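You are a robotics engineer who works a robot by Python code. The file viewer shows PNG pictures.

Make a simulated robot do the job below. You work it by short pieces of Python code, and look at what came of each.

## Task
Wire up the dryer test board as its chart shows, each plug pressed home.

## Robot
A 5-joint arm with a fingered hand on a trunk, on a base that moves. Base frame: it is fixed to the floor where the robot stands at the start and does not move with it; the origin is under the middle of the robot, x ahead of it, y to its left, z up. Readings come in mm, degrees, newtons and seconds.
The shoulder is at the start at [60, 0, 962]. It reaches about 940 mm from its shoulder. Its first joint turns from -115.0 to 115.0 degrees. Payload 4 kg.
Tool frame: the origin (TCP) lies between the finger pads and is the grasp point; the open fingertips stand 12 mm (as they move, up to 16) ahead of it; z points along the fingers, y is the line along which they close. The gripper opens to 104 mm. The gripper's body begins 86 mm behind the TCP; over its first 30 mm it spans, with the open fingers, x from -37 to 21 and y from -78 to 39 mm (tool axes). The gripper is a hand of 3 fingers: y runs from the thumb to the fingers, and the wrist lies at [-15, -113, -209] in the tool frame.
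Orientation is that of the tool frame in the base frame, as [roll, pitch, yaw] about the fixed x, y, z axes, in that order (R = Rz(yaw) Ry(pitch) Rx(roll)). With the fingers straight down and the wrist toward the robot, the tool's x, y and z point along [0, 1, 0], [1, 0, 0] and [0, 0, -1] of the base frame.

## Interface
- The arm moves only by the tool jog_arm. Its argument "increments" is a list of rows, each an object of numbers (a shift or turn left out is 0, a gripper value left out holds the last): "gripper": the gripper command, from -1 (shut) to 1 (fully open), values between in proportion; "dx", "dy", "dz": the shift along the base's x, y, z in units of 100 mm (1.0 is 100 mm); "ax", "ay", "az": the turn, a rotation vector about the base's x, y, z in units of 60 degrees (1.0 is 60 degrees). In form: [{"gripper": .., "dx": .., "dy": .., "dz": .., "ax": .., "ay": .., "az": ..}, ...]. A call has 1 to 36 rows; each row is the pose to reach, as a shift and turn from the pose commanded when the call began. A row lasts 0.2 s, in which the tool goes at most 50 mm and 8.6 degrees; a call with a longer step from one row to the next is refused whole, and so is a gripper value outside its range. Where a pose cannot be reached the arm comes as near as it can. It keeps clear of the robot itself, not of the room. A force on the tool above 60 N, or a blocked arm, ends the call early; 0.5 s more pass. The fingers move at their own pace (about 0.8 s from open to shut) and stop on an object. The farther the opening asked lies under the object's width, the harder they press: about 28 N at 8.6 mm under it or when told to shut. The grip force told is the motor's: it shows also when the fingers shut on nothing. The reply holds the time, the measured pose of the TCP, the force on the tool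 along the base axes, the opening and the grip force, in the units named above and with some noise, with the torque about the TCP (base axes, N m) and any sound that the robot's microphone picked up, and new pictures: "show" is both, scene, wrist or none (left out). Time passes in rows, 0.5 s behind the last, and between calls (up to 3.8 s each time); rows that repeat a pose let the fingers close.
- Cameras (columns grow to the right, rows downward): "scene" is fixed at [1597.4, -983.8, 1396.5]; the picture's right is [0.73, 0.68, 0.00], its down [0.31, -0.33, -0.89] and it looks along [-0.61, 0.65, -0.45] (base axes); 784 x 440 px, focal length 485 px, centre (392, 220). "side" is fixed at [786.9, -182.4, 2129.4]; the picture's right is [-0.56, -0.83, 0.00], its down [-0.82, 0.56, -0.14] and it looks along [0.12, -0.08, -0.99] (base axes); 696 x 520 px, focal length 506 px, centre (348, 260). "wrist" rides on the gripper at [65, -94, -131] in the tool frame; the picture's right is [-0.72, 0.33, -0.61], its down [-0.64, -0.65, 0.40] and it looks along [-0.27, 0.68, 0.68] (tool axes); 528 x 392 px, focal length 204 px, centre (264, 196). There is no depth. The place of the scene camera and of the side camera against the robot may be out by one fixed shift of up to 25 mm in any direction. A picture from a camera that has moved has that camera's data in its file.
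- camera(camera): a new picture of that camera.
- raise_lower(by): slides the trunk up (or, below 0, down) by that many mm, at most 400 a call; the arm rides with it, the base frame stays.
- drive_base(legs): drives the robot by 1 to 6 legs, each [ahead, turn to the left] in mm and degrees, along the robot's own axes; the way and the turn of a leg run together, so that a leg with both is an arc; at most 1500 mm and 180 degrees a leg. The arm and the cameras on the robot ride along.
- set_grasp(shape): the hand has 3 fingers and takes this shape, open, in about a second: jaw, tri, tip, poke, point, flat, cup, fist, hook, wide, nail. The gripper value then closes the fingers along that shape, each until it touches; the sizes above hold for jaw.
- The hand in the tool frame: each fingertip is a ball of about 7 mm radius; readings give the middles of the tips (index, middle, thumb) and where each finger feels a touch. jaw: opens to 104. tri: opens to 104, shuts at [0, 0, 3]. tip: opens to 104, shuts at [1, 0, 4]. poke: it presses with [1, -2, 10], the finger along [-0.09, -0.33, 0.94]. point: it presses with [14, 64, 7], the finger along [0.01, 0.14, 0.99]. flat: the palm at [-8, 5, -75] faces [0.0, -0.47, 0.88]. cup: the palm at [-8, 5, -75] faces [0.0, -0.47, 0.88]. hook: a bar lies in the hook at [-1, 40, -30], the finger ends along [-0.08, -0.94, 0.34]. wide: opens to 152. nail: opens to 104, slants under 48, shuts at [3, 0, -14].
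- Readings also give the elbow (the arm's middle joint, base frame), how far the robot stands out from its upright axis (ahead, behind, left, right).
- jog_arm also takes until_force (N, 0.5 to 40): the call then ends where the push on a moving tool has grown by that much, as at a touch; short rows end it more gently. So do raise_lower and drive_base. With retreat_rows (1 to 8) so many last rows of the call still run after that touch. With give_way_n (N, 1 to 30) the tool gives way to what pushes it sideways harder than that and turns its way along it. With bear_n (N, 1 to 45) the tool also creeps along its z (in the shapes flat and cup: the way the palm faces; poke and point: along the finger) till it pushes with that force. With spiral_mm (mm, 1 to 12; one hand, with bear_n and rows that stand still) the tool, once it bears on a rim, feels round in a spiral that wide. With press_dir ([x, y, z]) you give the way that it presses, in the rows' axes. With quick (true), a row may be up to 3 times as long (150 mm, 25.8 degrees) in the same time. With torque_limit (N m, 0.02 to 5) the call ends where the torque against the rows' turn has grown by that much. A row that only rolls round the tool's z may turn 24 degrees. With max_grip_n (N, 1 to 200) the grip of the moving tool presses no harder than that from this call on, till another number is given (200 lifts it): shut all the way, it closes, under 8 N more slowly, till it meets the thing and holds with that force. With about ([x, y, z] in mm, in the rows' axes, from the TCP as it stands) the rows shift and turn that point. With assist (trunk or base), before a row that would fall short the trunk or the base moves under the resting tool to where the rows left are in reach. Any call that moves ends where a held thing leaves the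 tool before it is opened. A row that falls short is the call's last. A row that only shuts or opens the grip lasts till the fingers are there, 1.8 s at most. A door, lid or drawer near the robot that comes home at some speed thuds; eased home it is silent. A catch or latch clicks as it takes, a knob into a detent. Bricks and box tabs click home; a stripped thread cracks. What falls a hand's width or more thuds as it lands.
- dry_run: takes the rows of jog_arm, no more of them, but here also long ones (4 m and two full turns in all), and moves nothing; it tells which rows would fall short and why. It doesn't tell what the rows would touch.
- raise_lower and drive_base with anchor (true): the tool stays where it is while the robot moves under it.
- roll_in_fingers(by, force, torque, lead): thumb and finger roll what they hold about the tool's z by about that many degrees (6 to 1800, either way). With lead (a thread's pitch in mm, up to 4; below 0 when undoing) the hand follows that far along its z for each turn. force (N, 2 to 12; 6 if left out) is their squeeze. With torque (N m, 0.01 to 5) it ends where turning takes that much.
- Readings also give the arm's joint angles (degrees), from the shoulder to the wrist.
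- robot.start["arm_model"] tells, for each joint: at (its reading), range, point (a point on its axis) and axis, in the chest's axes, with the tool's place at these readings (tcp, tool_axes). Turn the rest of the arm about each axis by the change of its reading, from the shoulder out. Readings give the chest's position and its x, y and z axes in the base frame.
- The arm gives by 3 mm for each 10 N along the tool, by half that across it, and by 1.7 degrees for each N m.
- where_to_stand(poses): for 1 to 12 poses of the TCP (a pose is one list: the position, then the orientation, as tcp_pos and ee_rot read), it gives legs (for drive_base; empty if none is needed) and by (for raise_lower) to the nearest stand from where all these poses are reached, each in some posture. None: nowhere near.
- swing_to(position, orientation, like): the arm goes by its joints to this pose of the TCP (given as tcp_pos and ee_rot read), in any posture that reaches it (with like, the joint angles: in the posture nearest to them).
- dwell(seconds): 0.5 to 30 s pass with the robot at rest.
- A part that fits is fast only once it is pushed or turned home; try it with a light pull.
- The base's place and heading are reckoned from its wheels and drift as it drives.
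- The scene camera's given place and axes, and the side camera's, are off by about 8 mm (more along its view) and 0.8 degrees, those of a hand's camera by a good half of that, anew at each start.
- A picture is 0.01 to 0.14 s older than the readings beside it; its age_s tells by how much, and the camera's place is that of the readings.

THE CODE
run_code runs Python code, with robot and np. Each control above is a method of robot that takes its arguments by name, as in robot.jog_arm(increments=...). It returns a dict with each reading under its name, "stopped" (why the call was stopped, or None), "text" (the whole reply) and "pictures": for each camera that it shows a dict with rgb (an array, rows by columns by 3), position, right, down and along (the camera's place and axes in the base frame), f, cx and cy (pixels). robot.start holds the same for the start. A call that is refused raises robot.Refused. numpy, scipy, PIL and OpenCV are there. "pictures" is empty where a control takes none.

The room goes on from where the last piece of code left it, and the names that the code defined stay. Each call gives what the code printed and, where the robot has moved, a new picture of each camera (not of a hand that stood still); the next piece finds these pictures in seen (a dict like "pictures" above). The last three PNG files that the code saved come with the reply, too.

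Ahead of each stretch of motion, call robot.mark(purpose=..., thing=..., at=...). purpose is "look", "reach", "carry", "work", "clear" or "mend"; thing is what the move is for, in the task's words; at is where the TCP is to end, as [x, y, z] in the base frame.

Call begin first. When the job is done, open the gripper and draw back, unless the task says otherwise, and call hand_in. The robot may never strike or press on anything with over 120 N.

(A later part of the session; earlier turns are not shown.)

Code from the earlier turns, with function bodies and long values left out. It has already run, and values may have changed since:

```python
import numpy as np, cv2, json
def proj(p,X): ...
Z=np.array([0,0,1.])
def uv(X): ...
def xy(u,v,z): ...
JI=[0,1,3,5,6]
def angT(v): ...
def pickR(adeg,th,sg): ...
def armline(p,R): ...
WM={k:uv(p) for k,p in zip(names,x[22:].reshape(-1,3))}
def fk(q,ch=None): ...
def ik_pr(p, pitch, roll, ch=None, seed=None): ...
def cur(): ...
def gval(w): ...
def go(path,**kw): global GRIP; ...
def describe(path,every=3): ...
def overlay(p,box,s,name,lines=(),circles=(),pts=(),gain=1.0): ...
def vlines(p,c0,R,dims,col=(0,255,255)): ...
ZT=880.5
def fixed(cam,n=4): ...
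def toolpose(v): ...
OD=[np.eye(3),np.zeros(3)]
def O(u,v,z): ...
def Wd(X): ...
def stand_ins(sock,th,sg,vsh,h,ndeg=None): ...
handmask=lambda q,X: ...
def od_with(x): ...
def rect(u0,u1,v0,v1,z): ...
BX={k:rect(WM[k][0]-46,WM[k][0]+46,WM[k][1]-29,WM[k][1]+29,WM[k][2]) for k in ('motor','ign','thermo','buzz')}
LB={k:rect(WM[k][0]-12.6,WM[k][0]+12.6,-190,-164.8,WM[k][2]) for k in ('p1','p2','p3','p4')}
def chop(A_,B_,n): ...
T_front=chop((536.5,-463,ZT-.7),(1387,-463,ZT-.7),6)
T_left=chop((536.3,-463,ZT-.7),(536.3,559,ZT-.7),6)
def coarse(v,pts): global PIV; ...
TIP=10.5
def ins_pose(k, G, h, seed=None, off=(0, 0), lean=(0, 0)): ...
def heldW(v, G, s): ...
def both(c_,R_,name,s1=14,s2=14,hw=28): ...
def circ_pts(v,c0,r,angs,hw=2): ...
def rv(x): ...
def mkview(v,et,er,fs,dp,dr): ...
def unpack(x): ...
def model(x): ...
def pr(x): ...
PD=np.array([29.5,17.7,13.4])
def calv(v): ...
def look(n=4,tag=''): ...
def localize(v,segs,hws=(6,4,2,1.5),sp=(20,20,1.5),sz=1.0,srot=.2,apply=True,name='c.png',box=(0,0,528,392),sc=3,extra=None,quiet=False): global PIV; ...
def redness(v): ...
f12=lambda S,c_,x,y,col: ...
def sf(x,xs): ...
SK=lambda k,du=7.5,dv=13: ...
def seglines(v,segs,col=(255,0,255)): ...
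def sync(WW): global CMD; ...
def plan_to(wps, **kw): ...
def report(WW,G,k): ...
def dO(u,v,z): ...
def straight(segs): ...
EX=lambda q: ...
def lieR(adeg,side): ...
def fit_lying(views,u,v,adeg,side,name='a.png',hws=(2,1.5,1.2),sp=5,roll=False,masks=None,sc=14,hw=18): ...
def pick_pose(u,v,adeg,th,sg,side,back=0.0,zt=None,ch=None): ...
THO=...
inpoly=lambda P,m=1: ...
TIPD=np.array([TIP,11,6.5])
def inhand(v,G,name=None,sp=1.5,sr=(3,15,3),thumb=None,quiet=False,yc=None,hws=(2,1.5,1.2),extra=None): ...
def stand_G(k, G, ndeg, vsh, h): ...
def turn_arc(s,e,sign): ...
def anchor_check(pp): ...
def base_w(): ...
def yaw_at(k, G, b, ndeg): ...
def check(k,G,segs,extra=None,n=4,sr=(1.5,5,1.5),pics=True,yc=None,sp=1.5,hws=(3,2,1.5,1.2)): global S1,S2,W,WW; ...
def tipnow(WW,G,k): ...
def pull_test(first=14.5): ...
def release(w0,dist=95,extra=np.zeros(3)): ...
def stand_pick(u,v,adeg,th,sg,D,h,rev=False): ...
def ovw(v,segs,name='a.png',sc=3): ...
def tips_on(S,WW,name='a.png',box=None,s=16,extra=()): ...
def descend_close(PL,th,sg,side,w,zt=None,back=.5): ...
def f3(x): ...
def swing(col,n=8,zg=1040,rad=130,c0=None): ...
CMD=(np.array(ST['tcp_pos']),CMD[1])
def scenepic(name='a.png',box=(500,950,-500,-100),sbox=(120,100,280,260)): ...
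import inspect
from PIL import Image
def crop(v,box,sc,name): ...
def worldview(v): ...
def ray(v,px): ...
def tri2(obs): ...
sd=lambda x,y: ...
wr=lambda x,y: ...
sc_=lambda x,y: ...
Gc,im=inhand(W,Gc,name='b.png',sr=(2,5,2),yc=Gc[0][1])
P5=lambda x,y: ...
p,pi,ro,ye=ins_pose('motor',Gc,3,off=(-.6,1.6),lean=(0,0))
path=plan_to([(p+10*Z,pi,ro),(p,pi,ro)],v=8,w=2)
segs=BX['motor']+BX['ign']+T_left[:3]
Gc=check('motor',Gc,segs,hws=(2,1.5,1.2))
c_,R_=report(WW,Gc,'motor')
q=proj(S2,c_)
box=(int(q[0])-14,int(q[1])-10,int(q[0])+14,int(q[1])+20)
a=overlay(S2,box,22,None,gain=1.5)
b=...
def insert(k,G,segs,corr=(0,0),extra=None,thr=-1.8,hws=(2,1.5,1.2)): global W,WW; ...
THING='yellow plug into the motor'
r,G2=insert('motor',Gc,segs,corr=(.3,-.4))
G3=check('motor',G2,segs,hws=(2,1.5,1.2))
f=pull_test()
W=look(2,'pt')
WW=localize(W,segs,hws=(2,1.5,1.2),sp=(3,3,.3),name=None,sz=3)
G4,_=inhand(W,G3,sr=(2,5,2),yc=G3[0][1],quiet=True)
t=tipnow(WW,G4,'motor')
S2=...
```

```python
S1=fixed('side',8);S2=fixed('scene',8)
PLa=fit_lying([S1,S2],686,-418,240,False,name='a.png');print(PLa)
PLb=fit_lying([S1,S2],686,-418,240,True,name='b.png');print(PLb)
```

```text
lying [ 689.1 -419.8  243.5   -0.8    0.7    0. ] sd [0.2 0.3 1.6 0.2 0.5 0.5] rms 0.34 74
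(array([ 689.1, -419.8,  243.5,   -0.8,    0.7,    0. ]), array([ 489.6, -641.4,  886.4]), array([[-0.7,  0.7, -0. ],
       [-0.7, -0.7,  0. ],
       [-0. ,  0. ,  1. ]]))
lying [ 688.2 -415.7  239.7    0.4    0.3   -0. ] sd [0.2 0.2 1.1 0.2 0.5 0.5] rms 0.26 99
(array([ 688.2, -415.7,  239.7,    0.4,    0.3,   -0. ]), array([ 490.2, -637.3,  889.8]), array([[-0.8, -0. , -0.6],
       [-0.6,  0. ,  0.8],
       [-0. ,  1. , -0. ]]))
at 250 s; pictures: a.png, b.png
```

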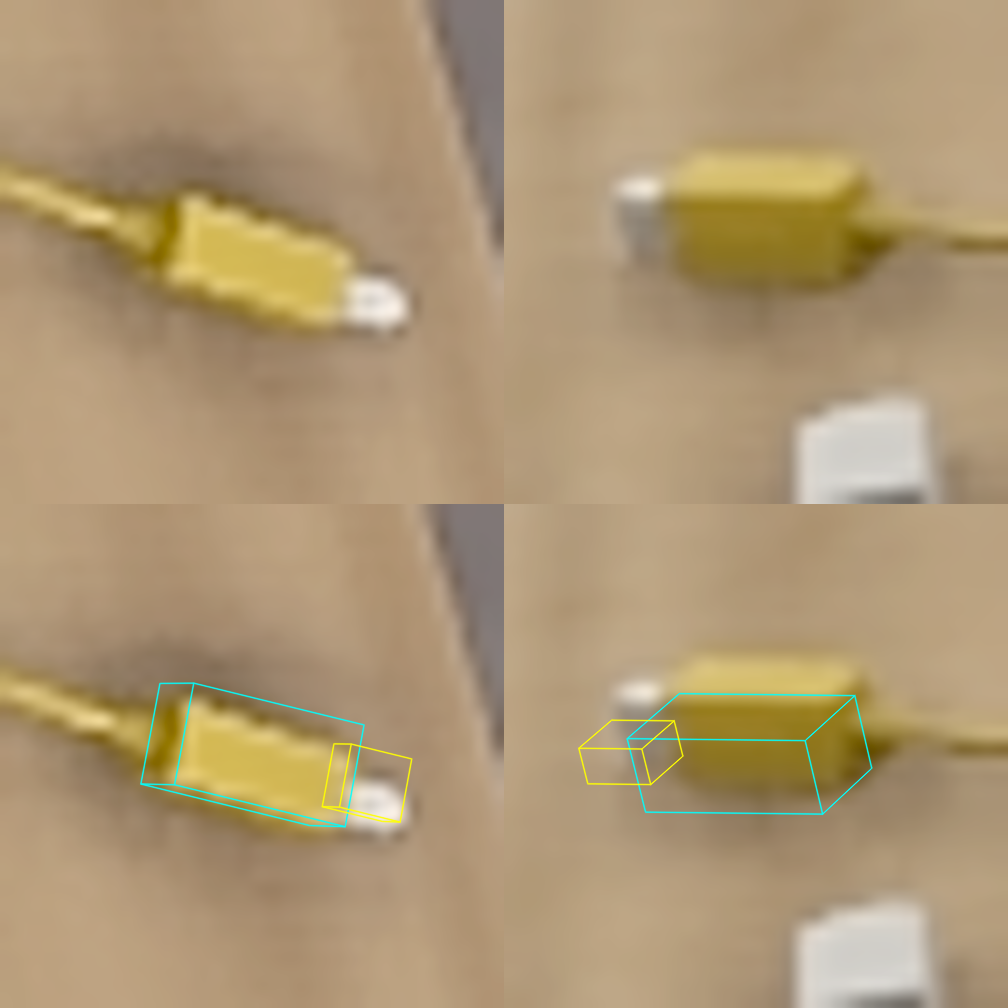

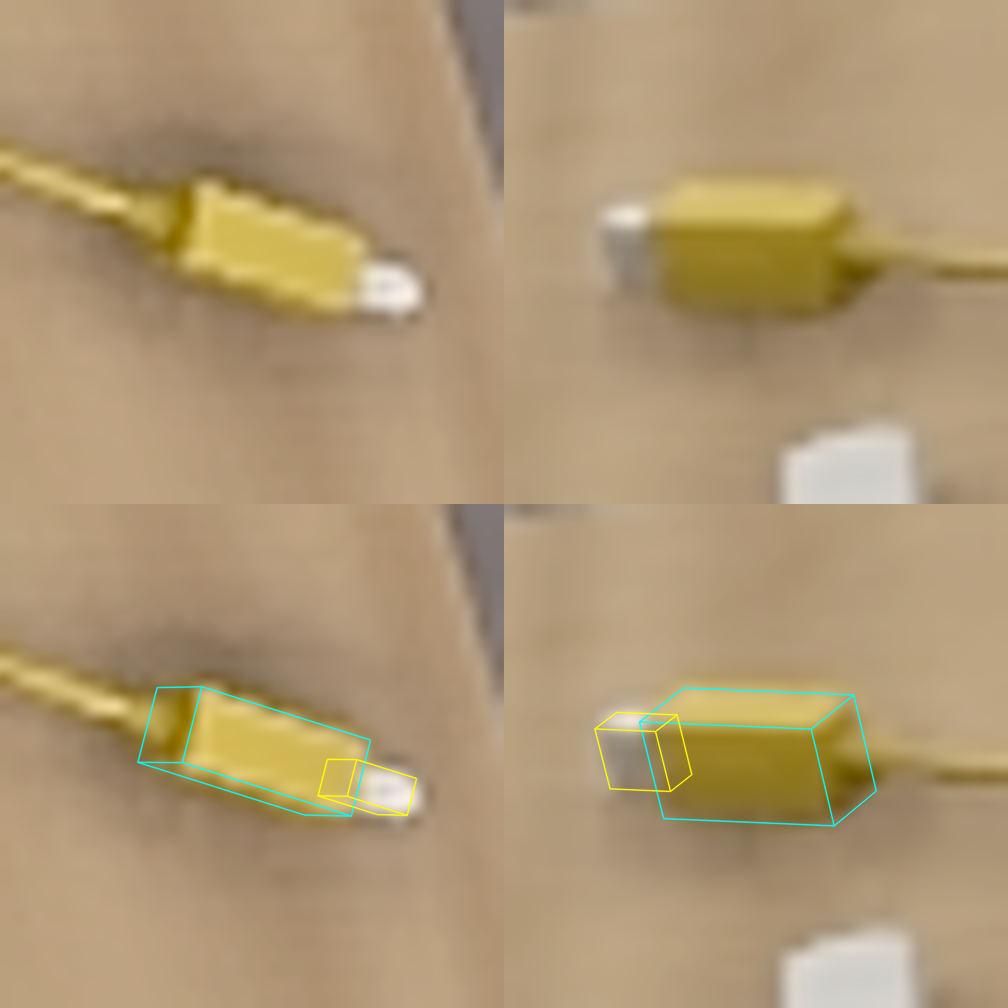

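```python
print(base_w())
PW=fit_lying([S1,S2],793,-405,180,False,name='a.png',masks=None)[0];print(PW)
for th in (45,50,54,57,60):
    p,pi,ro,e=pick_pose(793,-405,180,th,-1,False);print(th,Wd(p),round(pi,1),round(ro,1),e,ik_pr(p,pi,ro)[JI])
    print('   p3 stand',stand_ins(WM['p3'],th,-1,-765,148))
for th in (30,35,40,45):
    R=pickR(240,th,1);w,d,el=armline(xy(688,-416,890),R);print(th,uv(w),angT(-d),el,'p2 stand',stand_ins(WM['p2'],th,1,-765,148,90))
```

```text
[1309.7 -817.6  122.6]
lying [ 791.8 -405.   178.9    0.3    0.2   -0.6] sd [0.3 0.2 0.8 0.2 0.5 0.4] rms 0.33 77
[ 791.8 -405.   178.9    0.3    0.2   -0.6]
45 [ 795.5 -405.   891.1] 34.5 62.5 [-2.3  1.8  4.3] [-16.9  59.5 110.6 -45.5  62.5]
   p3 stand (array([ 422.7, -796.8,  148. ]), np.float64(700.1723327114553))
50 [ 795.7 -405.   890.9] 30.9 65.3 [-1.4  1.1  2.9] [-16.9  61.4 111.  -51.4  65.3]
   p3 stand (array([ 480.6, -796.8,  148. ]), np.float64(671.1047984818427))
54 [ 795.8 -405.   890.7] 28.0 67.5 [-0.8  0.6  1.9] [-16.8  63.1 111.  -56.1  67.5]
   p3 stand (array([ 530. , -796.8,  148. ]), np.float64(647.5405374187646))
57 [ 795.9 -405.   890.5] 25.8 69.3 [-0.4  0.3  1.1] [-16.8  64.5 110.8 -59.5  69.3]
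   p3 stand (array([ 568.8, -796.8,  148. ]), np.float64(629.9824843320346))
60 [ 796.  -405.   890.4] 23.5 71.0 [-0.1  0.1  0.4] [-16.8  66.  110.5 -63.   71. ]
   p3 stand (array([ 608.8, -796.8,  148. ]), np.float64(612.7560869493255))
30 [ 635.6 -280.  1078.8] 116.43534930259868 43.7595742757221 p2 stand (array([ 495.1, -796.8,  148. ]), np.float64(576.9280992640108))
35 [ 643.6 -266.  1070.1] 112.72353930608799 40.85896373950633 p2 stand (array([ 465.5, -796.8,  148. ]), np.float64(603.2001207255571))
40 [ 651.3 -252.8 1060. ] 109.53610897261198 37.718752807922286 p2 stand (array([ 427.2, -796.8,  148. ]), np.float64(636.8431588096174))
45 [ 658.5 -240.4 1048.7] 106.82188113226564 34.3826135627389 p2 stand (array([ 377.9, -796.8,  148. ]), np.float64(680.0870365913177))
at 250 s; pictures: a.png
```

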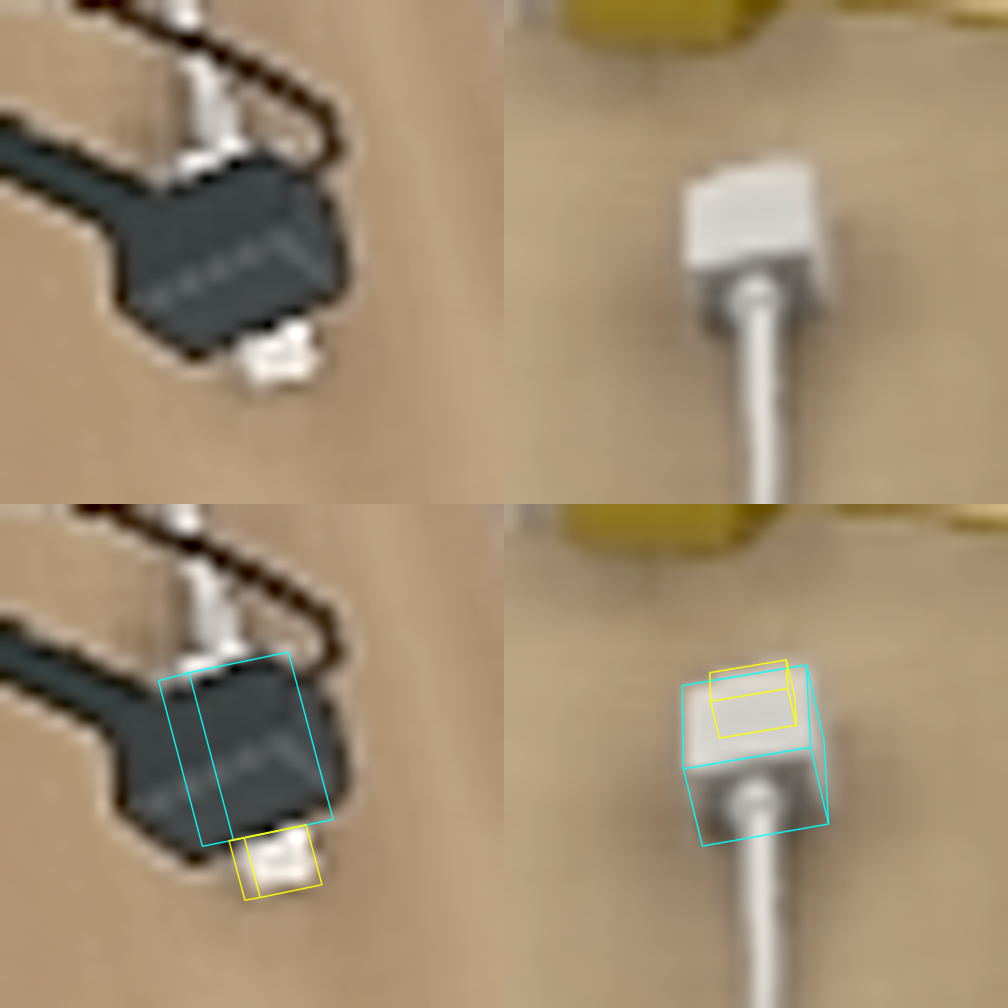

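```python
THING='white plug';TH_=55
p,pi,ro,e=pick_pose(792,-405,179.5,TH_,-1,False);print(Wd(p),pi,ro,e)
path=plan_to([(O(782,-320,1015),32,63),(p+32*Z,pi,ro,gval(36))],v=34,w=6);describe(path,3)
robot.mark(purpose='reach',thing=THING,at=[float(x) for x in p])
r=go(path)
W=look(4,'wB');ovw(W,BX['motor']+BX['ign']+LB['p1']+LB['p2']+T_front+T_left,'a.png',3)
```

```text
[ 794.9 -405.   890.6] 27.27600272628224 68.34682020694905 [-0.8  0.7  2.1]
10 rows; all in range: True
[ 715.6 -203.1 1036.1] wrist [ 865.  -317.4 1182.8] cam [ 753.7 -294.5 1179. ] q [-6.4 57.2 72.6 -2.7 58.2] g -0.31
[ 738.2 -296.7 1025.7] wrist [ 900.7 -407.7 1160.4] cam [ 788.8 -388.5 1164.4] q [-10.   47.8  97.  -20.9  61.1] g -0.31
[ 756.1 -381.9  987.7] wrist [ 934.  -487.1 1106.7] cam [ 822.2 -472.  1120.9] q [-14.2  48.  112.2 -40.2  65.1] g -0.31
[ 764.  -427.4  921.7] wrist [ 951.9 -528.1 1028.8] cam [ 841.1 -515.1 1050.6] q [-16.9  58.3 114.1 -55.1  68.3] g -0.31
[ 764.  -427.4  921.7] wrist [ 951.9 -528.1 1028.8] cam [ 841.1 -515.1 1050.6] q [-16.9  58.3 114.1 -55.1  68.3] g -0.31
stopped: None | t 252.6 | tcp(uv) [ 764.7 -429.7  919.4] rot [-178.4, -55.7, 160.9] F [0.6, -0.3, 0.3] M [0.02, -0.04, -0.04] w 36.8 f 0.1
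   q [-17.0, 58.7, 0.0, 113.9, 0.0, -55.2, 68.4] base [1292.6 -822.2  124.5] chest z 1228.7 tips [[0.1, 25.0, 3.6], [-8.9, -4.2, -46.3], [0.1, -25.5, 2.1]] {"joints allow a turn about the tool's z of": [0.0, 0.0]}
   cmd-meas [-0.7  2.3  2.3] [ 0.1 -0.  -0. ]
at 253 s; pictures: scene, wrist, side, a.png
```

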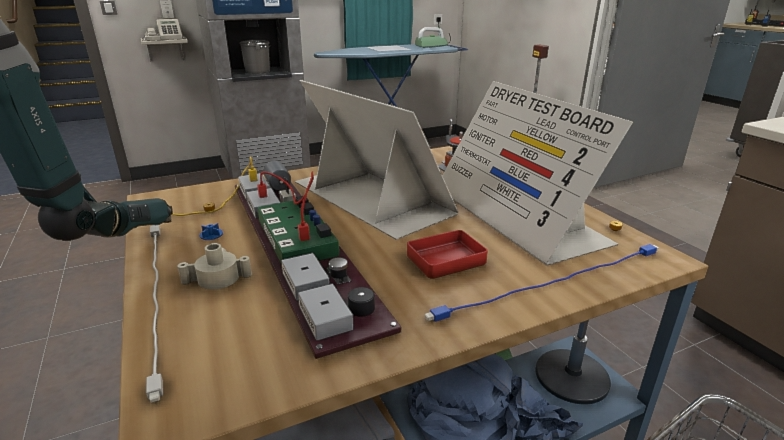

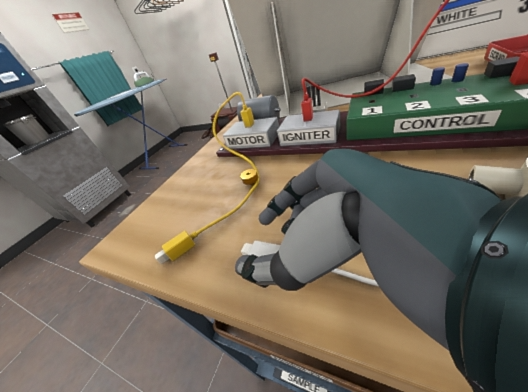

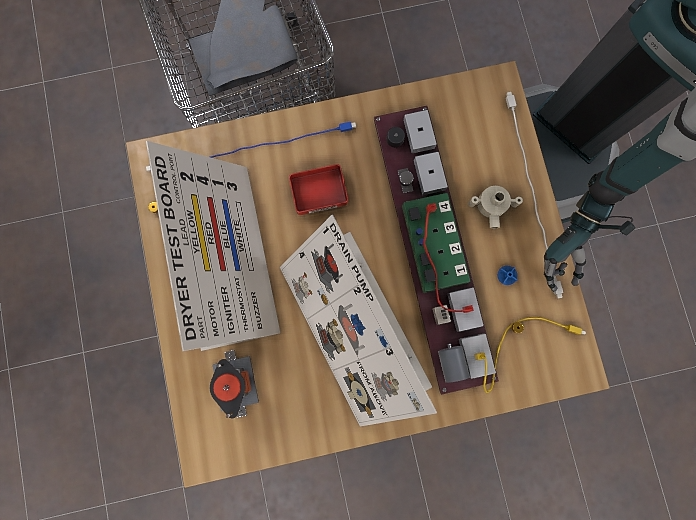

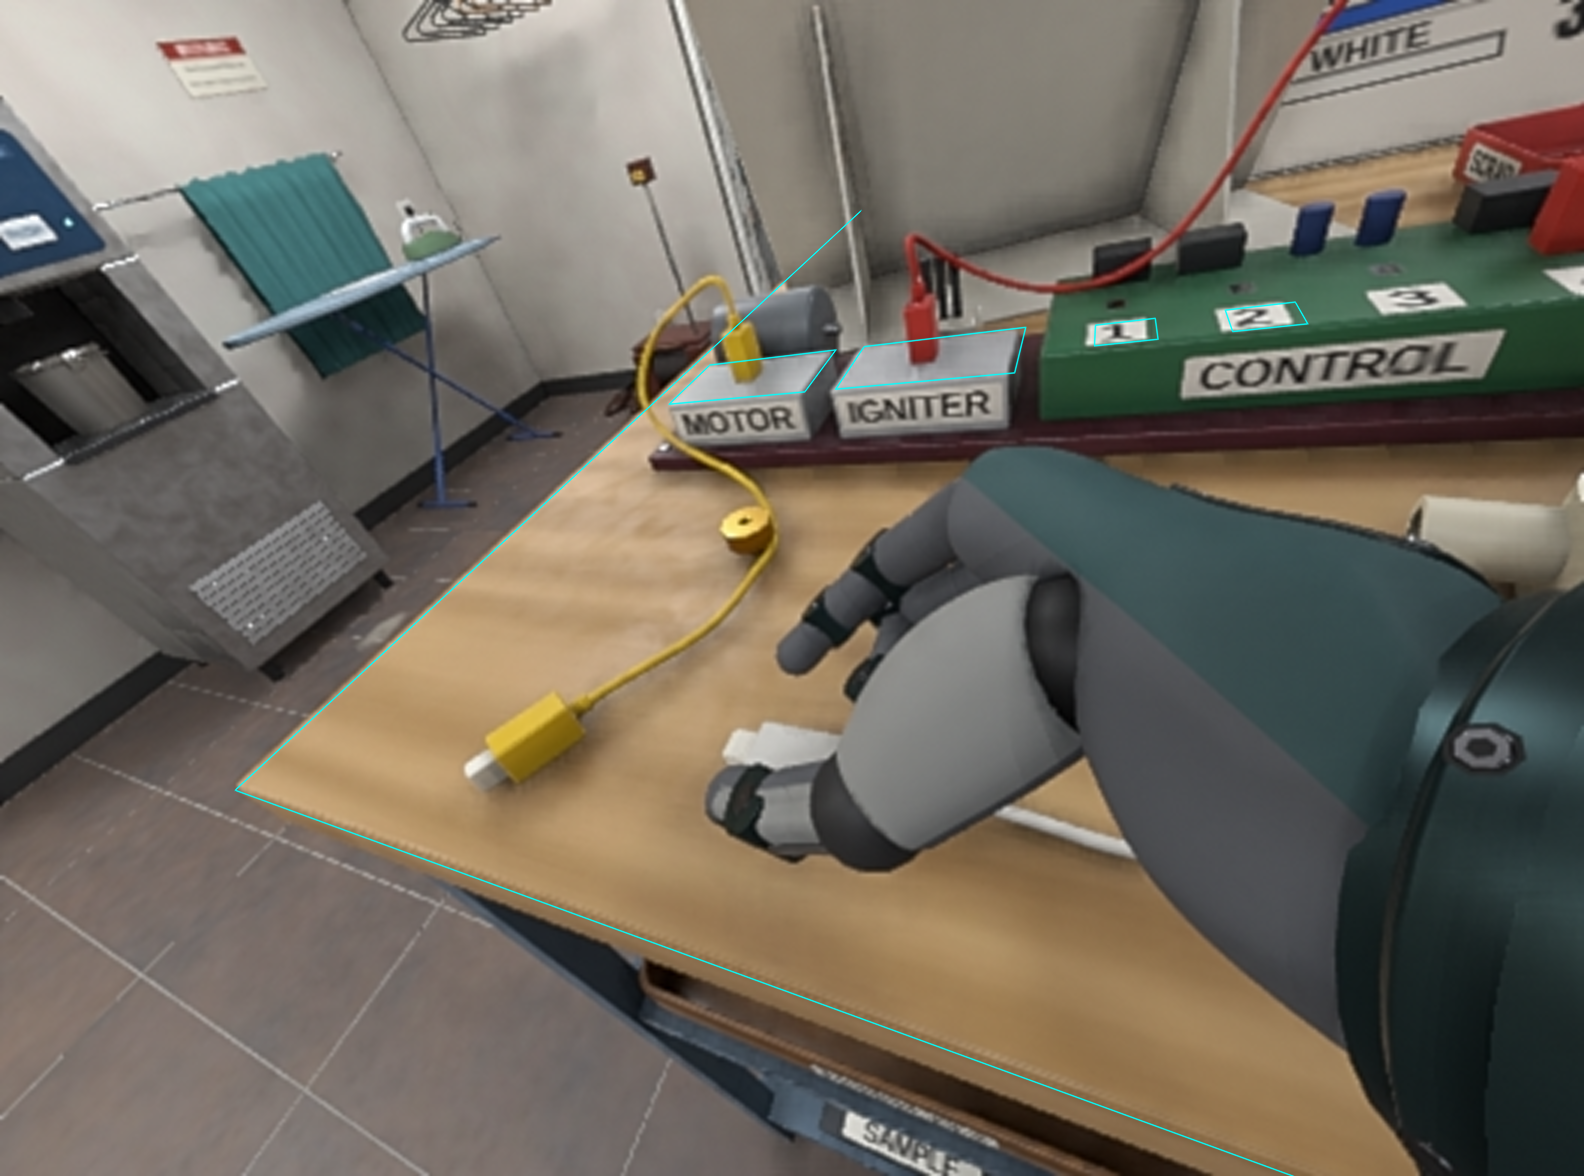

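```python
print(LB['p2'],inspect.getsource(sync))
P3=lambda x,y:(x/3-.5,y/3-.5)
cen=lambda k:np.mean([s[0] for s in LB[k]],0)
coarse(W,[(cen('p1'),P3(1118,333)),(cen('p2'),P3(1252,318)),(cen('p3'),P3(1415,299)),((536.3,-463.3,880),P3(238,793))])
WW=localize(W,BX['motor']+BX['ign']+LB['p1']+LB['p2']+LB['p3']+T_front+T_left[:2],hws=(2,1.5,1.2),sp=(4,4,.5),name='c.png',sz=3)
S1=fixed('side',4)
PW=fit_lying([WW,S1],792,-405,179.5,False,name='a.png',masks=[inpoly(THO),None] if False else [inpoly(THO)])[0]
PY=fit_lying([WW,S1],688,-416,240,True,name='b.png')[0]
```

```text
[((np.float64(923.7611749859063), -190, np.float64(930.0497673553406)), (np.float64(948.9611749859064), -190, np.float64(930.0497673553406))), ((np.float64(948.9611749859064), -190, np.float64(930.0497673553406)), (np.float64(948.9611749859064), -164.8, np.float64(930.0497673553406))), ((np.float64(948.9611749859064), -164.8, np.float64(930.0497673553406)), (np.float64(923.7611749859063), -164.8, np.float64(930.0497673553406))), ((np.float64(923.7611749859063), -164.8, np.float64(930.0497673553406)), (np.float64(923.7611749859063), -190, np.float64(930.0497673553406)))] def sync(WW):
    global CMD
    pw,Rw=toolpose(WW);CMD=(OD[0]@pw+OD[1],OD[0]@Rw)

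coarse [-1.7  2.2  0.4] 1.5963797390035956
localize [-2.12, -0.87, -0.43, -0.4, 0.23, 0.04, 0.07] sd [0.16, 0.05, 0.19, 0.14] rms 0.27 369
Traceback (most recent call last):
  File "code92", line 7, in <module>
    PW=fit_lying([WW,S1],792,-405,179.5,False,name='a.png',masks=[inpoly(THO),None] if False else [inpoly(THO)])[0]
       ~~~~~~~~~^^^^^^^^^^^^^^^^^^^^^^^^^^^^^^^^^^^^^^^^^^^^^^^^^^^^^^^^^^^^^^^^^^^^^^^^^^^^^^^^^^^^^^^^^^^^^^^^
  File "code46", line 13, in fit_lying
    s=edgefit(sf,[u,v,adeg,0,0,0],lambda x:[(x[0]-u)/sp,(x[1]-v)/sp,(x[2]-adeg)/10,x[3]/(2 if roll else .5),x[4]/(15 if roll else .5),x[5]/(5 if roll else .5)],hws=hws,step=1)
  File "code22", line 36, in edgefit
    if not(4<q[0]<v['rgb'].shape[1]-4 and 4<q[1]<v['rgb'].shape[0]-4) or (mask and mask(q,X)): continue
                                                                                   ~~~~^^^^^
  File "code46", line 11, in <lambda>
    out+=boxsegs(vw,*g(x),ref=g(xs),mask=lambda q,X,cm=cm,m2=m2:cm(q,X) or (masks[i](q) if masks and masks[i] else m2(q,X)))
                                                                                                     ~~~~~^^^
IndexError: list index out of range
at 253 s; pictures: c.png
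```

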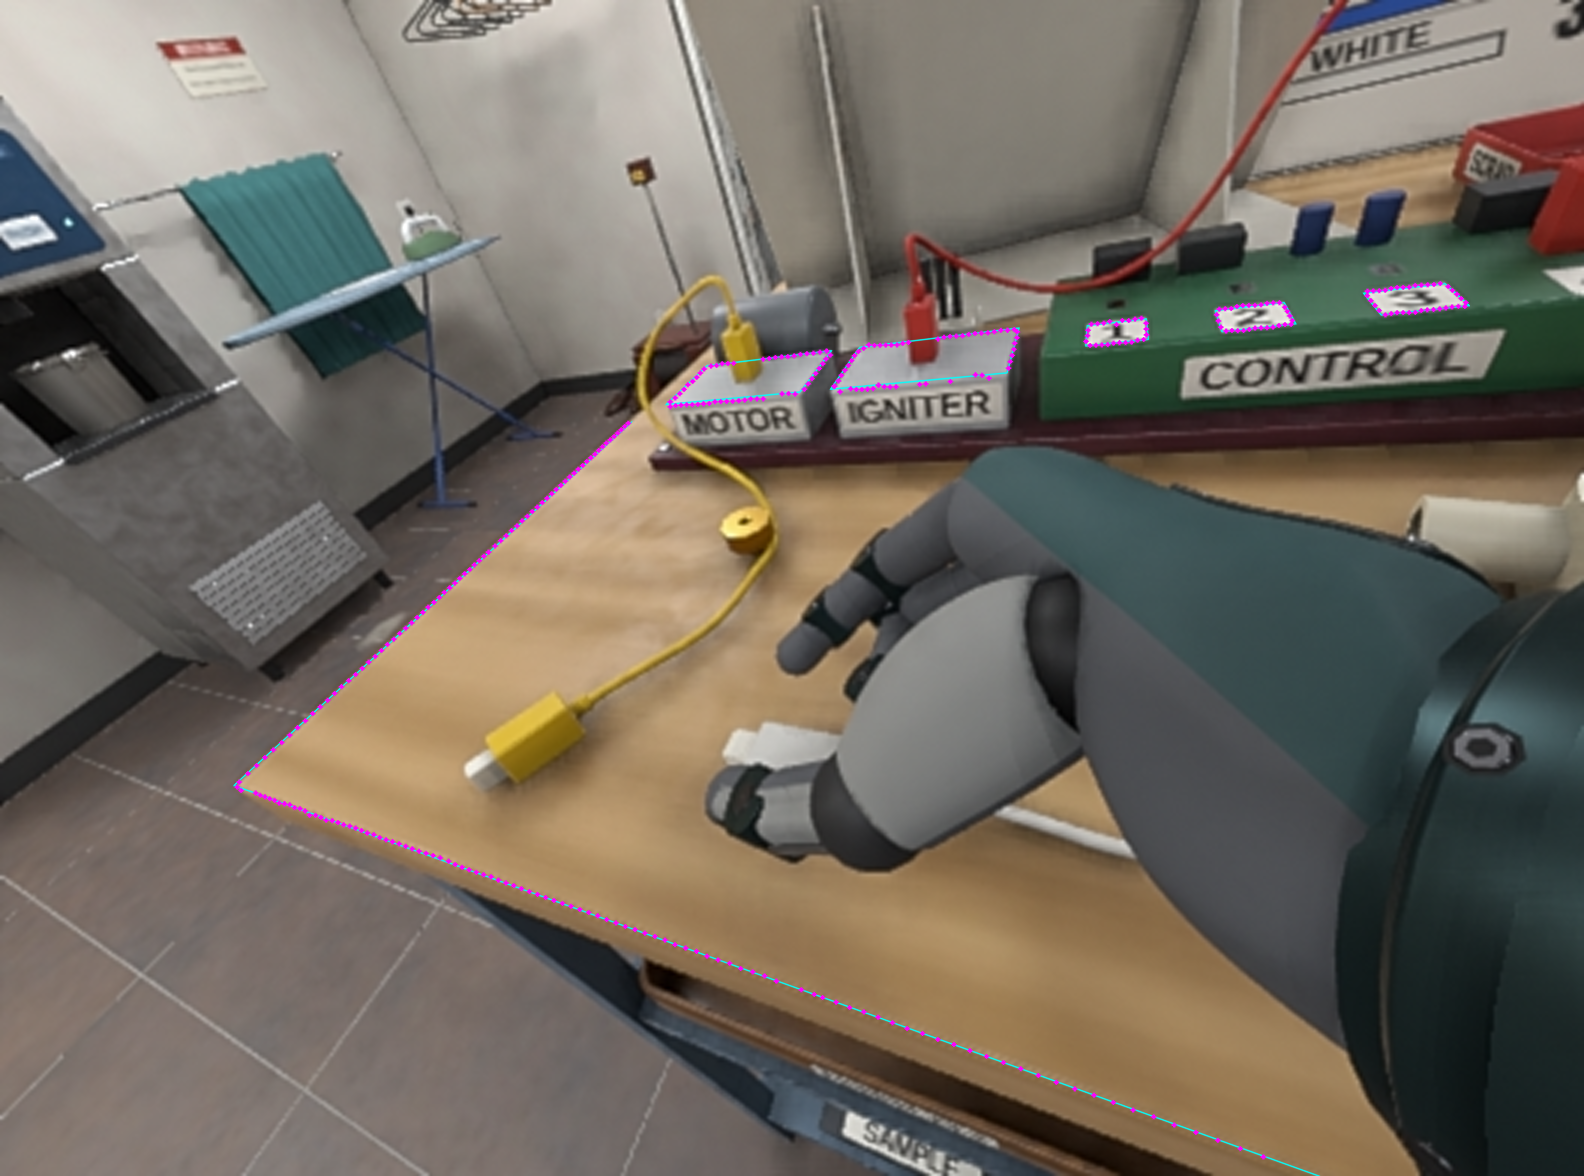

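```python
PW=fit_lying([WW,S1],792,-405,179.5,False,name='a.png',masks=[inpoly(THO),None])[0]
PY=fit_lying([WW,S1],688,-416,240,True,name='b.png',hw=24,sc=12)[0]
print(Wd(CMD[0]),uv(toolpose(WW)[0]))
```

```text
lying [ 794.  -405.4  178.1    0.    -0.2    0. ] sd [0.3 0.3 1.4 0.5 0.5 0.5] rms 0.32 45
lying [ 688.1 -415.5  239.9    0.5   -1.3    0. ] sd [0.1 0.1 0.7 0.1 0.4 0.5] rms 0.29 167
[ 798.6 -406.5  922.6] [ 798.  -408.   919.7]
at 253 s; pictures: a.png, b.png
```

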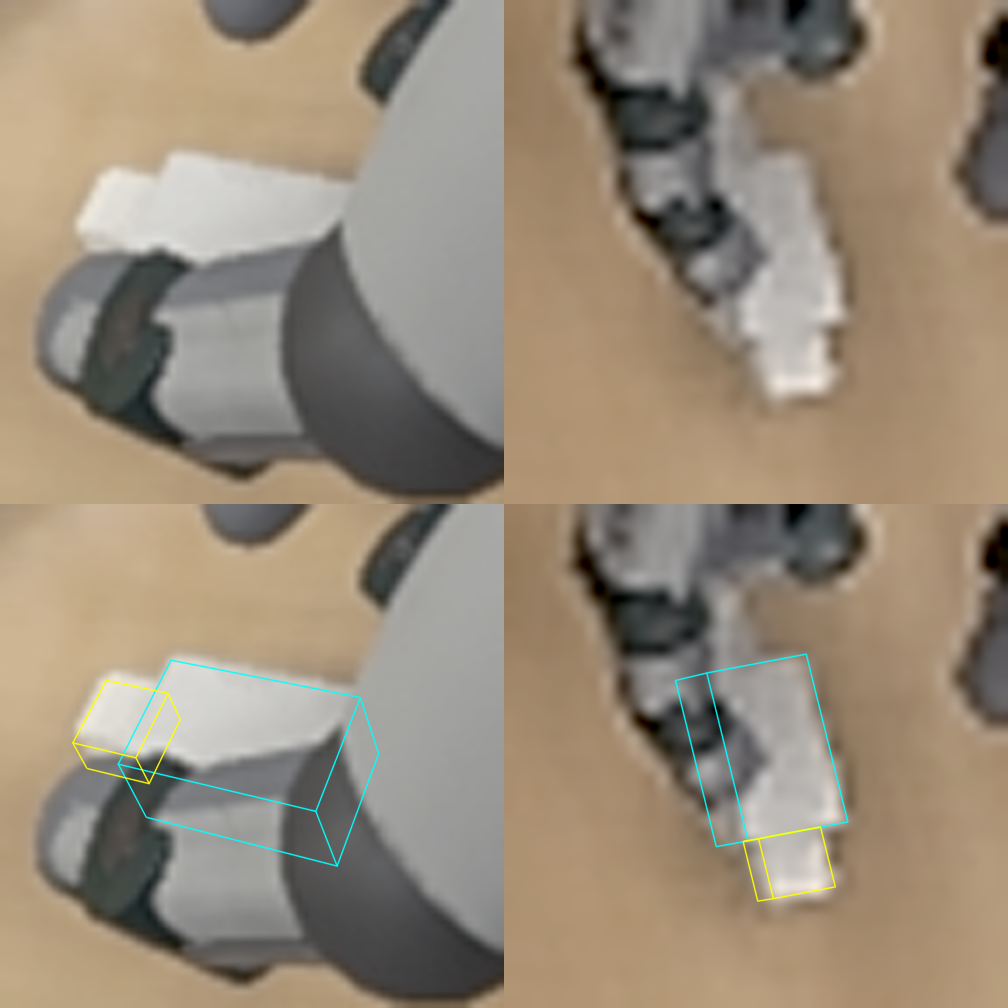

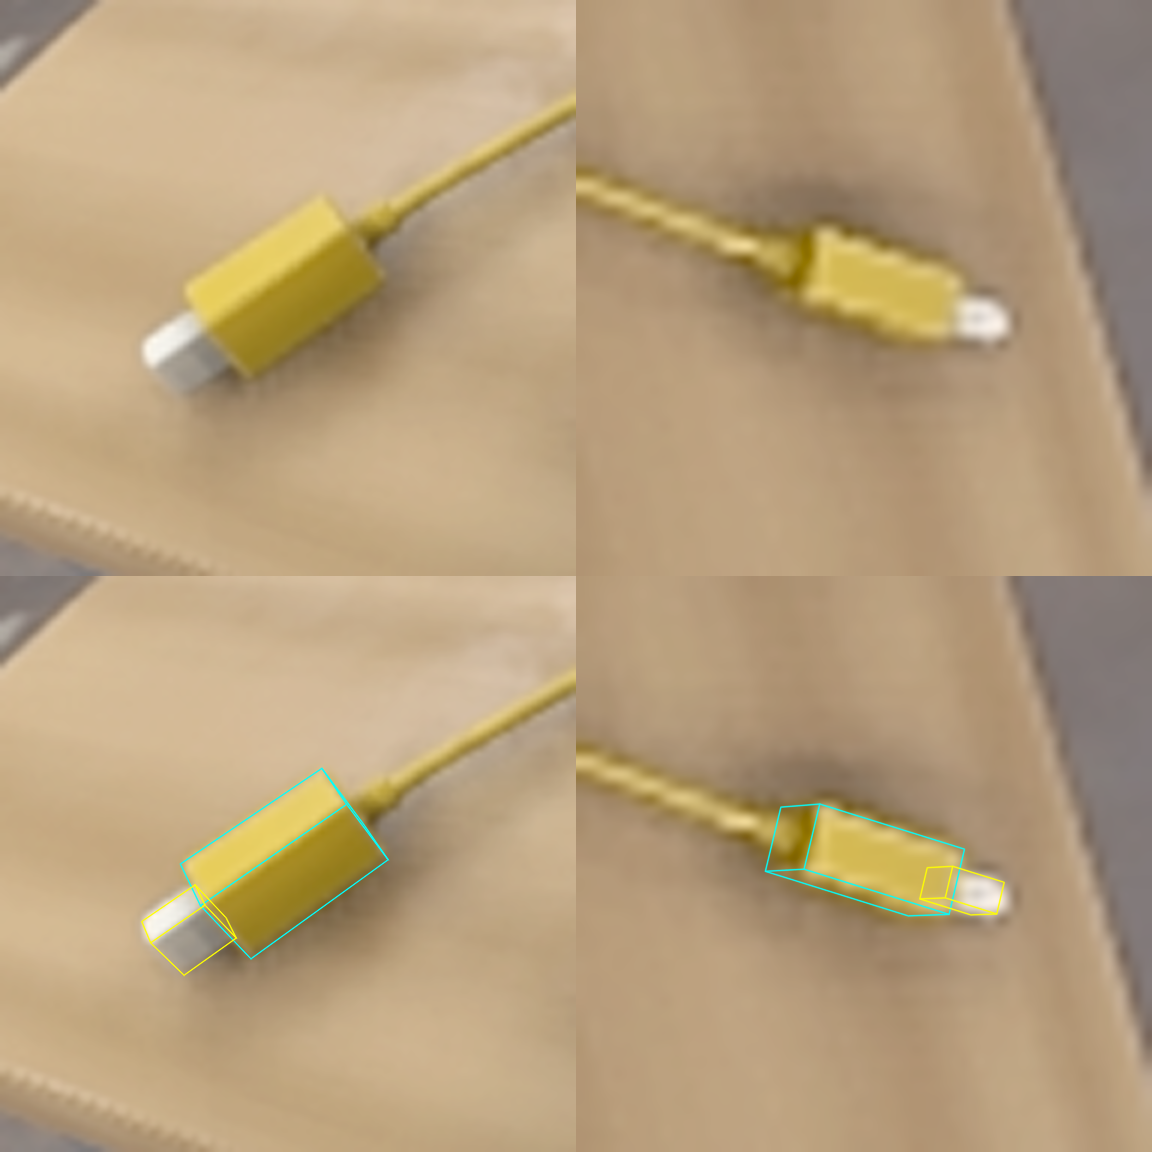

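```python
PW=np.array([793.7,-405.2,178.8])
r=descend_close(PW,TH_,-1,False,17)
W=look(4,'wBc');WW=localize(W,BX['motor']+BX['ign']+LB['p1']+LB['p2']+LB['p3']+T_front+T_left[:2],hws=(2,1.5,1.2),sp=(3,3,.4),name='c.png',sz=3)
pw,Rw=toolpose(WW);print(uv(pw))
G0=(Rw.T@(xy(PW[0],PW[1],ZT+6.9)-pw),Rw.T@lieR(PW[2],False));print(G0)
Gw,im=inhand(W,G0,name='b.png')
c_,R_=pw+Rw@Gw[0],Rw@Gw[1];S1=fixed('side',4);S2=fixed('scene',4);both(c_,R_,'a.png',12,12,18)
```

```text
to [ 797.  -405.3  890.3] from [ 798.  -408.   919.7] [-1.   0.8  2.6]
stopped: None | t 254.9 | tcp(uv) [ 762.9 -428.1  890.9] rot [-177.9, -55.7, 160.3] F [0.0, -0.7, 1.4] M [0.04, 0.0, 0.02] w 36.8 f 0.0
   q [-16.9, 63.5, 0.0, 110.4, 0.0, -56.5, 68.7] base [1292.7 -822.3  124.5] chest z 1228.7 tips [[0.1, 24.5, 3.1], [-8.9, -4.2, -46.3], [0.1, -25.5, 2.1]] {'touch': [[-4.5, 25.5, 11.7], None, None], "joints allow a turn about the tool's z of": [0.0, 0.0]}
   cmd-meas [-0.5  1.9 -1.5] [0.2 0.2 0. ]
stopped: None | t 256.7 | tcp(uv) [ 762.6 -427.9  890.8] rot [-177.9, -55.7, 160.3] F [-0.1, -0.5, 1.0] M [-0.01, -0.01, 0.02] w 18.6 f 27.6
   q [-16.9, 63.5, 0.0, 110.4, 0.0, -56.4, 68.8] base [1292.6 -822.2  124.5] chest z 1228.7 tips [[0.8, 13.4, 2.9], [-8.9, -4.3, -56.8], [-0.7, -13.0, 1.4]] {'mean force': [-0.13, -0.25, 0.02], 'touch': [[1.0, 10.3, 3.3], None, [0.2, -7.6, 1.0]], "joints allow a turn about the tool's z of": [0.0, 0.0]}
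   cmd-meas [-0.2  1.7 -0.9] [0.2 0.2 0. ]
localize [0.74, -2.51, 0.06, -0.87, 0.09, 0.05, -0.01] sd [0.18, 0.07, 0.18, 0.12] rms 0.28 345
[ 796.4 -404.8  891. ]
(array([-1.5, -0.3,  4.3]), array([[ 0.6,  0. ,  0.8],
       [ 0. , -1. , -0. ],
       [ 0.8,  0. , -0.6]]))
in hand: centre [-1.4  0.6  4.3] tilt 54.7 axis y -5.0 spin -5.6 change [ 0.   0.8 -0.   3.7  0.9 -8. ] sd [0.2 0.3 0.5 0.9 0.7 0.7] rms 0.18 64
at 257 s; pictures: scene, wrist, side, c.png, b.png, a.png
```

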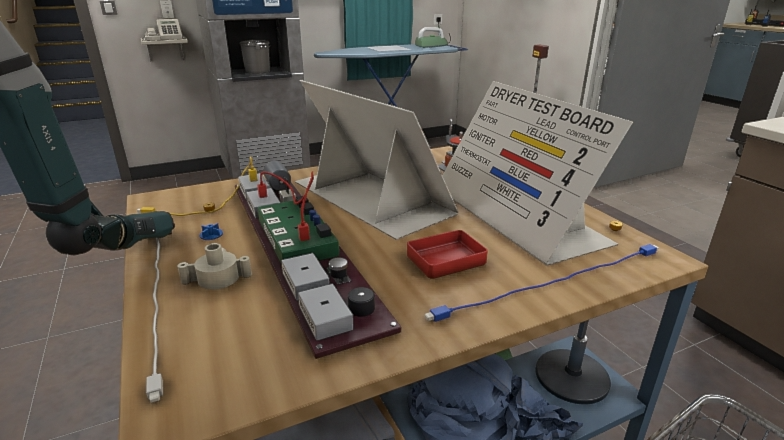

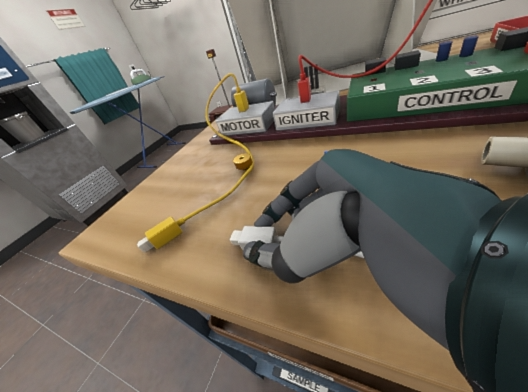

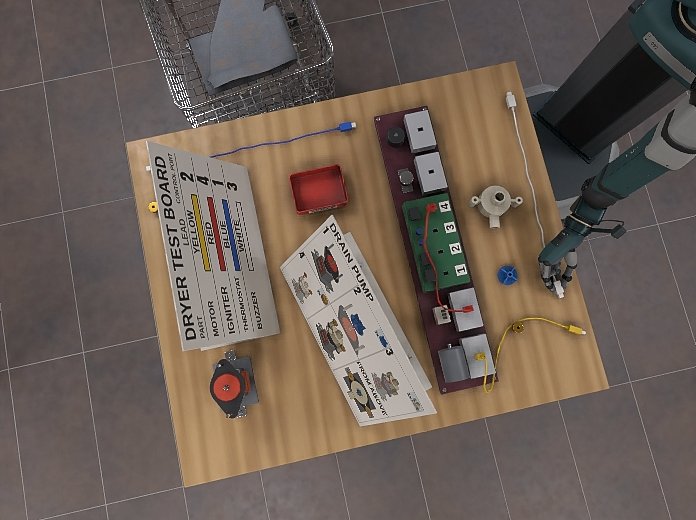

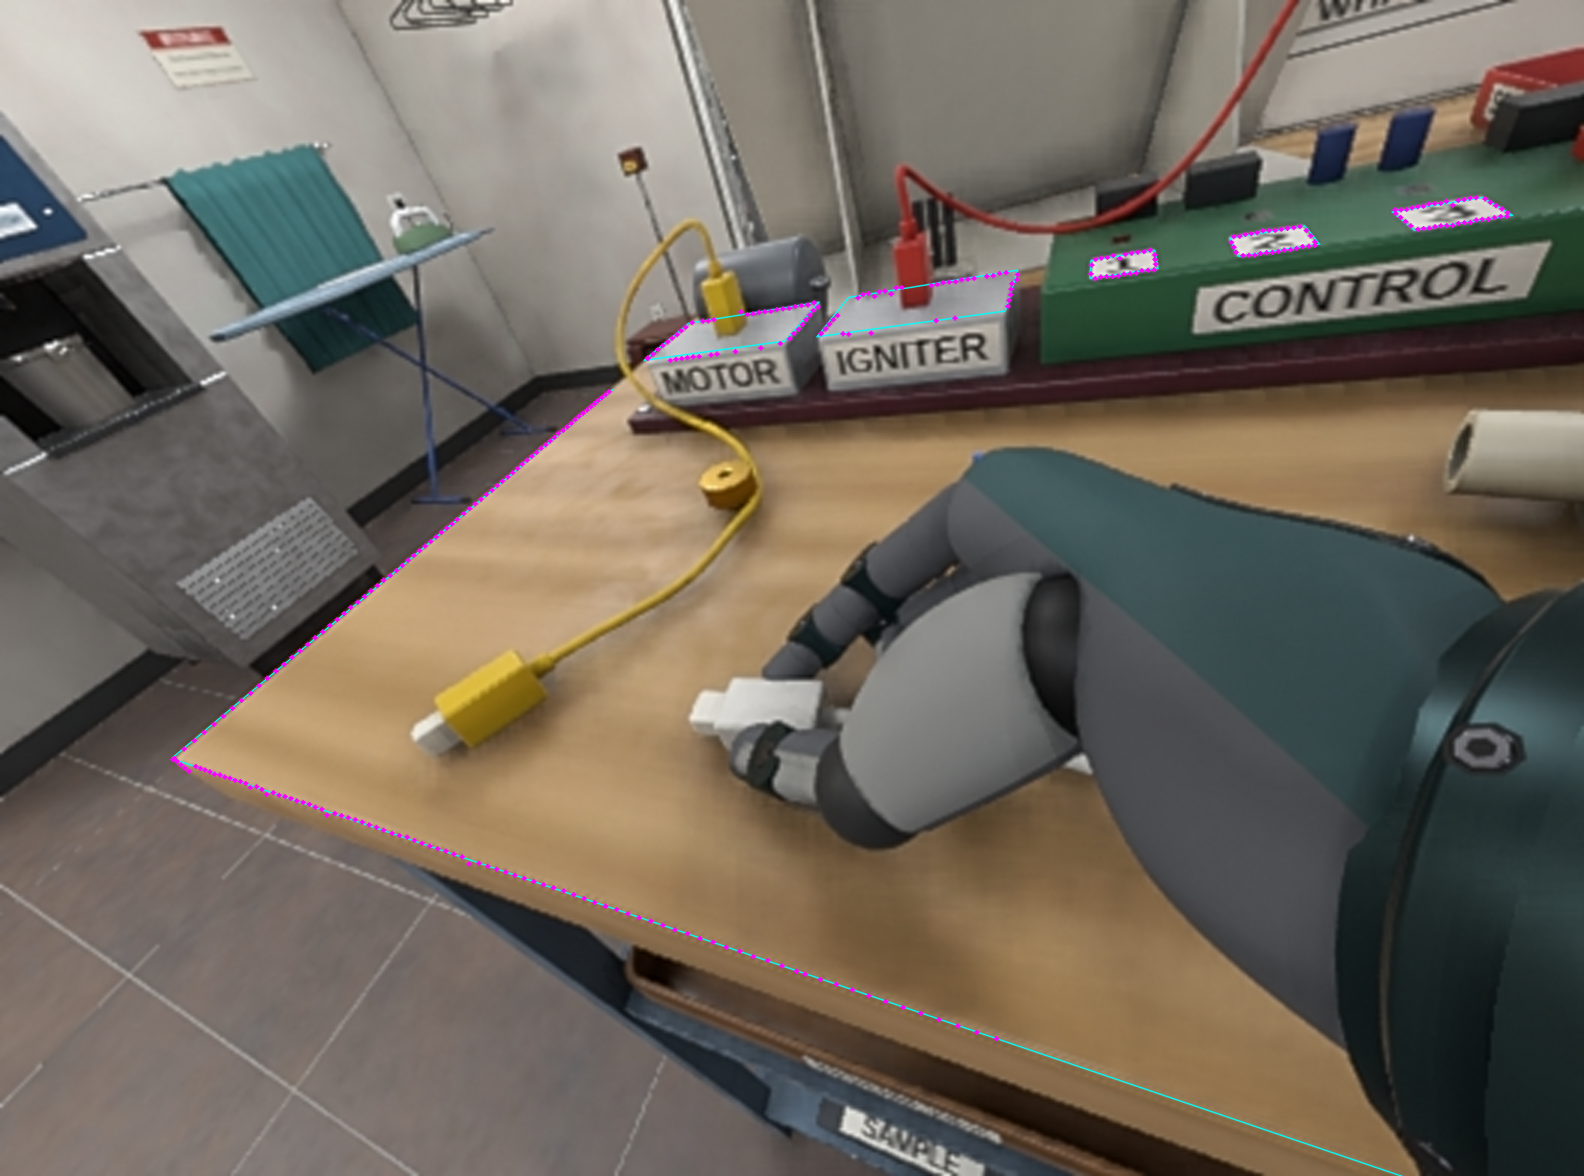

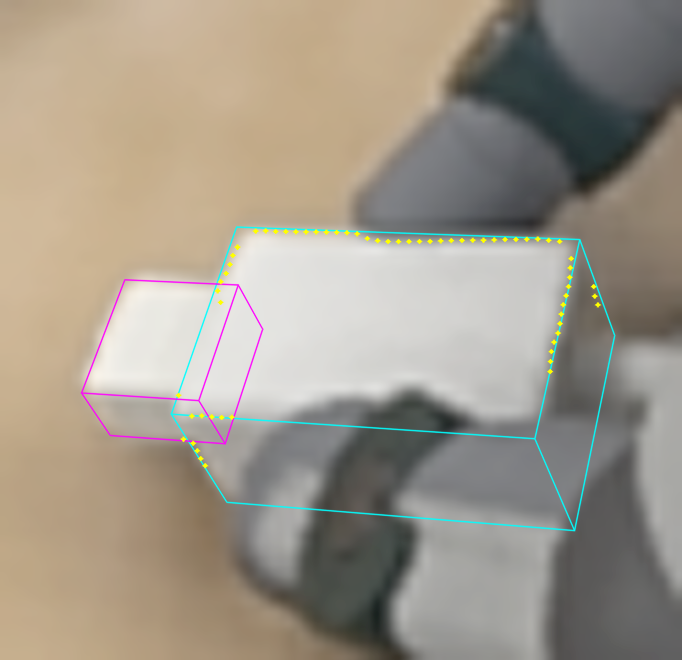

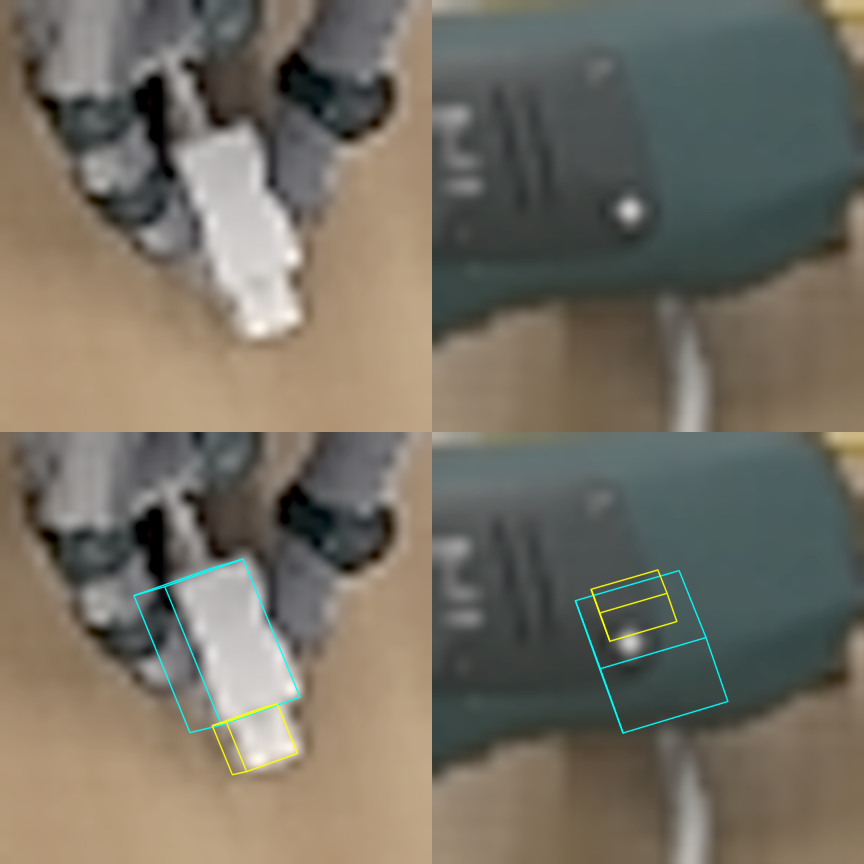

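```python
for h in (150,155):
    print(stand_G('p3',Gw,0,-772,h))
pa=O(870,-390,1010)
for ro in (20,40,50,60,70):
    R=fk(ik_pr(pa,90,ro))[1];print(ro,angT(OD[0].T@R[:,1]),uv(OD[0].T@R@Gw[1][:,0]))
```

```text
(array([ 478.5, -802. ,  150. ]), np.float64(674.6333261324993))
(array([ 481. , -797.4,  155. ]), np.float64(674.6333261324993))
20 114.85017146063294 [-0.3 -0.7 -0.6]
40 94.01833721513165 [-0.5 -0.6 -0.6]
50 83.75731671972719 [-0.6 -0.5 -0.6]
60 73.61134616588355 [-0.7 -0.4 -0.6]
70 63.584920749194744 [-0.8 -0.2 -0.6]
at 257 s; pictures: none, as the robot has not moved
```

```python
THING='white plug to port 3'
p0,pi0,ro0=cur()
path=plan_to([(O(799,-404,915),pi0+1,ro0),(O(830,-398,975),50,62),(O(868,-390,1012),90,45)],v=25,w=7.5);describe(path,3)
robot.mark(purpose='carry',thing=THING,at=[float(x) for x in path[-1][0]])
r=go(path)
W=look(4,'wBl');Gw,im=inhand(W,Gw,name='b.png',sr=(4,10,4))
print(stand_G('p3',Gw,0,-772,155))
S1=fixed('side',3);S2=fixed('scene',3);scenepic('c.png',(750,1400,-520,-100),(110,100,330,420))
```

```text
11 rows; all in range: True
[ 763.4 -427.   902.3] wrist [ 950.9 -527.3 1010.4] cam [ 840.1 -513.9 1031.9] q [-16.9  61.4 112.  -55.8  68.7] g -1.00
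[ 788.4 -422.2  964.2] wrist [ 940.9 -501.7 1129.5] cam [ 828.3 -489.3 1119.5] q [-15.   43.4 116.4 -25.7  64. ] g -1.00
[ 813.  -416.2  995. ] wrist [ 905.2 -449.3 1212.4] cam [ 802.  -451.1 1164.9] q [-13.1  37.7 105.6  12.4  56.1] g -1.00
[ 831.3 -411.6 1010.7] wrist [ 856.8 -386.1 1246.5] cam [ 773.3 -414.  1174.6] q [-11.7  44.   86.2  46.4  46.7] g -1.00
[ 833.5 -411.  1011.1] wrist [ 847.9 -375.4 1246.5] cam [ 768.4 -408.4 1172.3] q [-11.5  46.1  82.3  51.6  45. ] g -1.00
stopped: None | t 259.4 | tcp(uv) [ 834.2 -410.3 1013.3] rot [-142.7, 0.3, 159.6] F [-1.1, 0.1, -0.3] M [-0.04, 0.02, 0.0] w 18.0 f 28.3
   q [-11.3, 46.4, 0.0, 81.5, 0.0, 52.5, 44.9] base [1292.5 -822.2  124.5] chest z 1228.7 tips [[0.8, 13.4, 2.9], [-8.2, -2.2, -59.3], [1.5, -13.5, 0.9]] {'touch': [[0.5, 10.3, 3.5], None, [2.0, -7.8, 1.5]], "joints allow a turn about the tool's z of": [0.0, 0.0]}
   cmd-meas [-0.7 -0.6 -2.2] [0.3 0.3 0.1]
in hand: centre [-0.7  0.4  4.4] tilt 50.5 axis y -4.3 spin -1.3 change [ 0.7 -0.1  0.1  2.1  3.9  3.8] sd [0.2 0.3 0.4 1.  0.8 0.8] rms 0.25 78
(array([ 500.6, -797.4,  155. ]), np.float64(655.2147723990784))
at 260 s; pictures: scene, wrist, side, b.png, c.png
```

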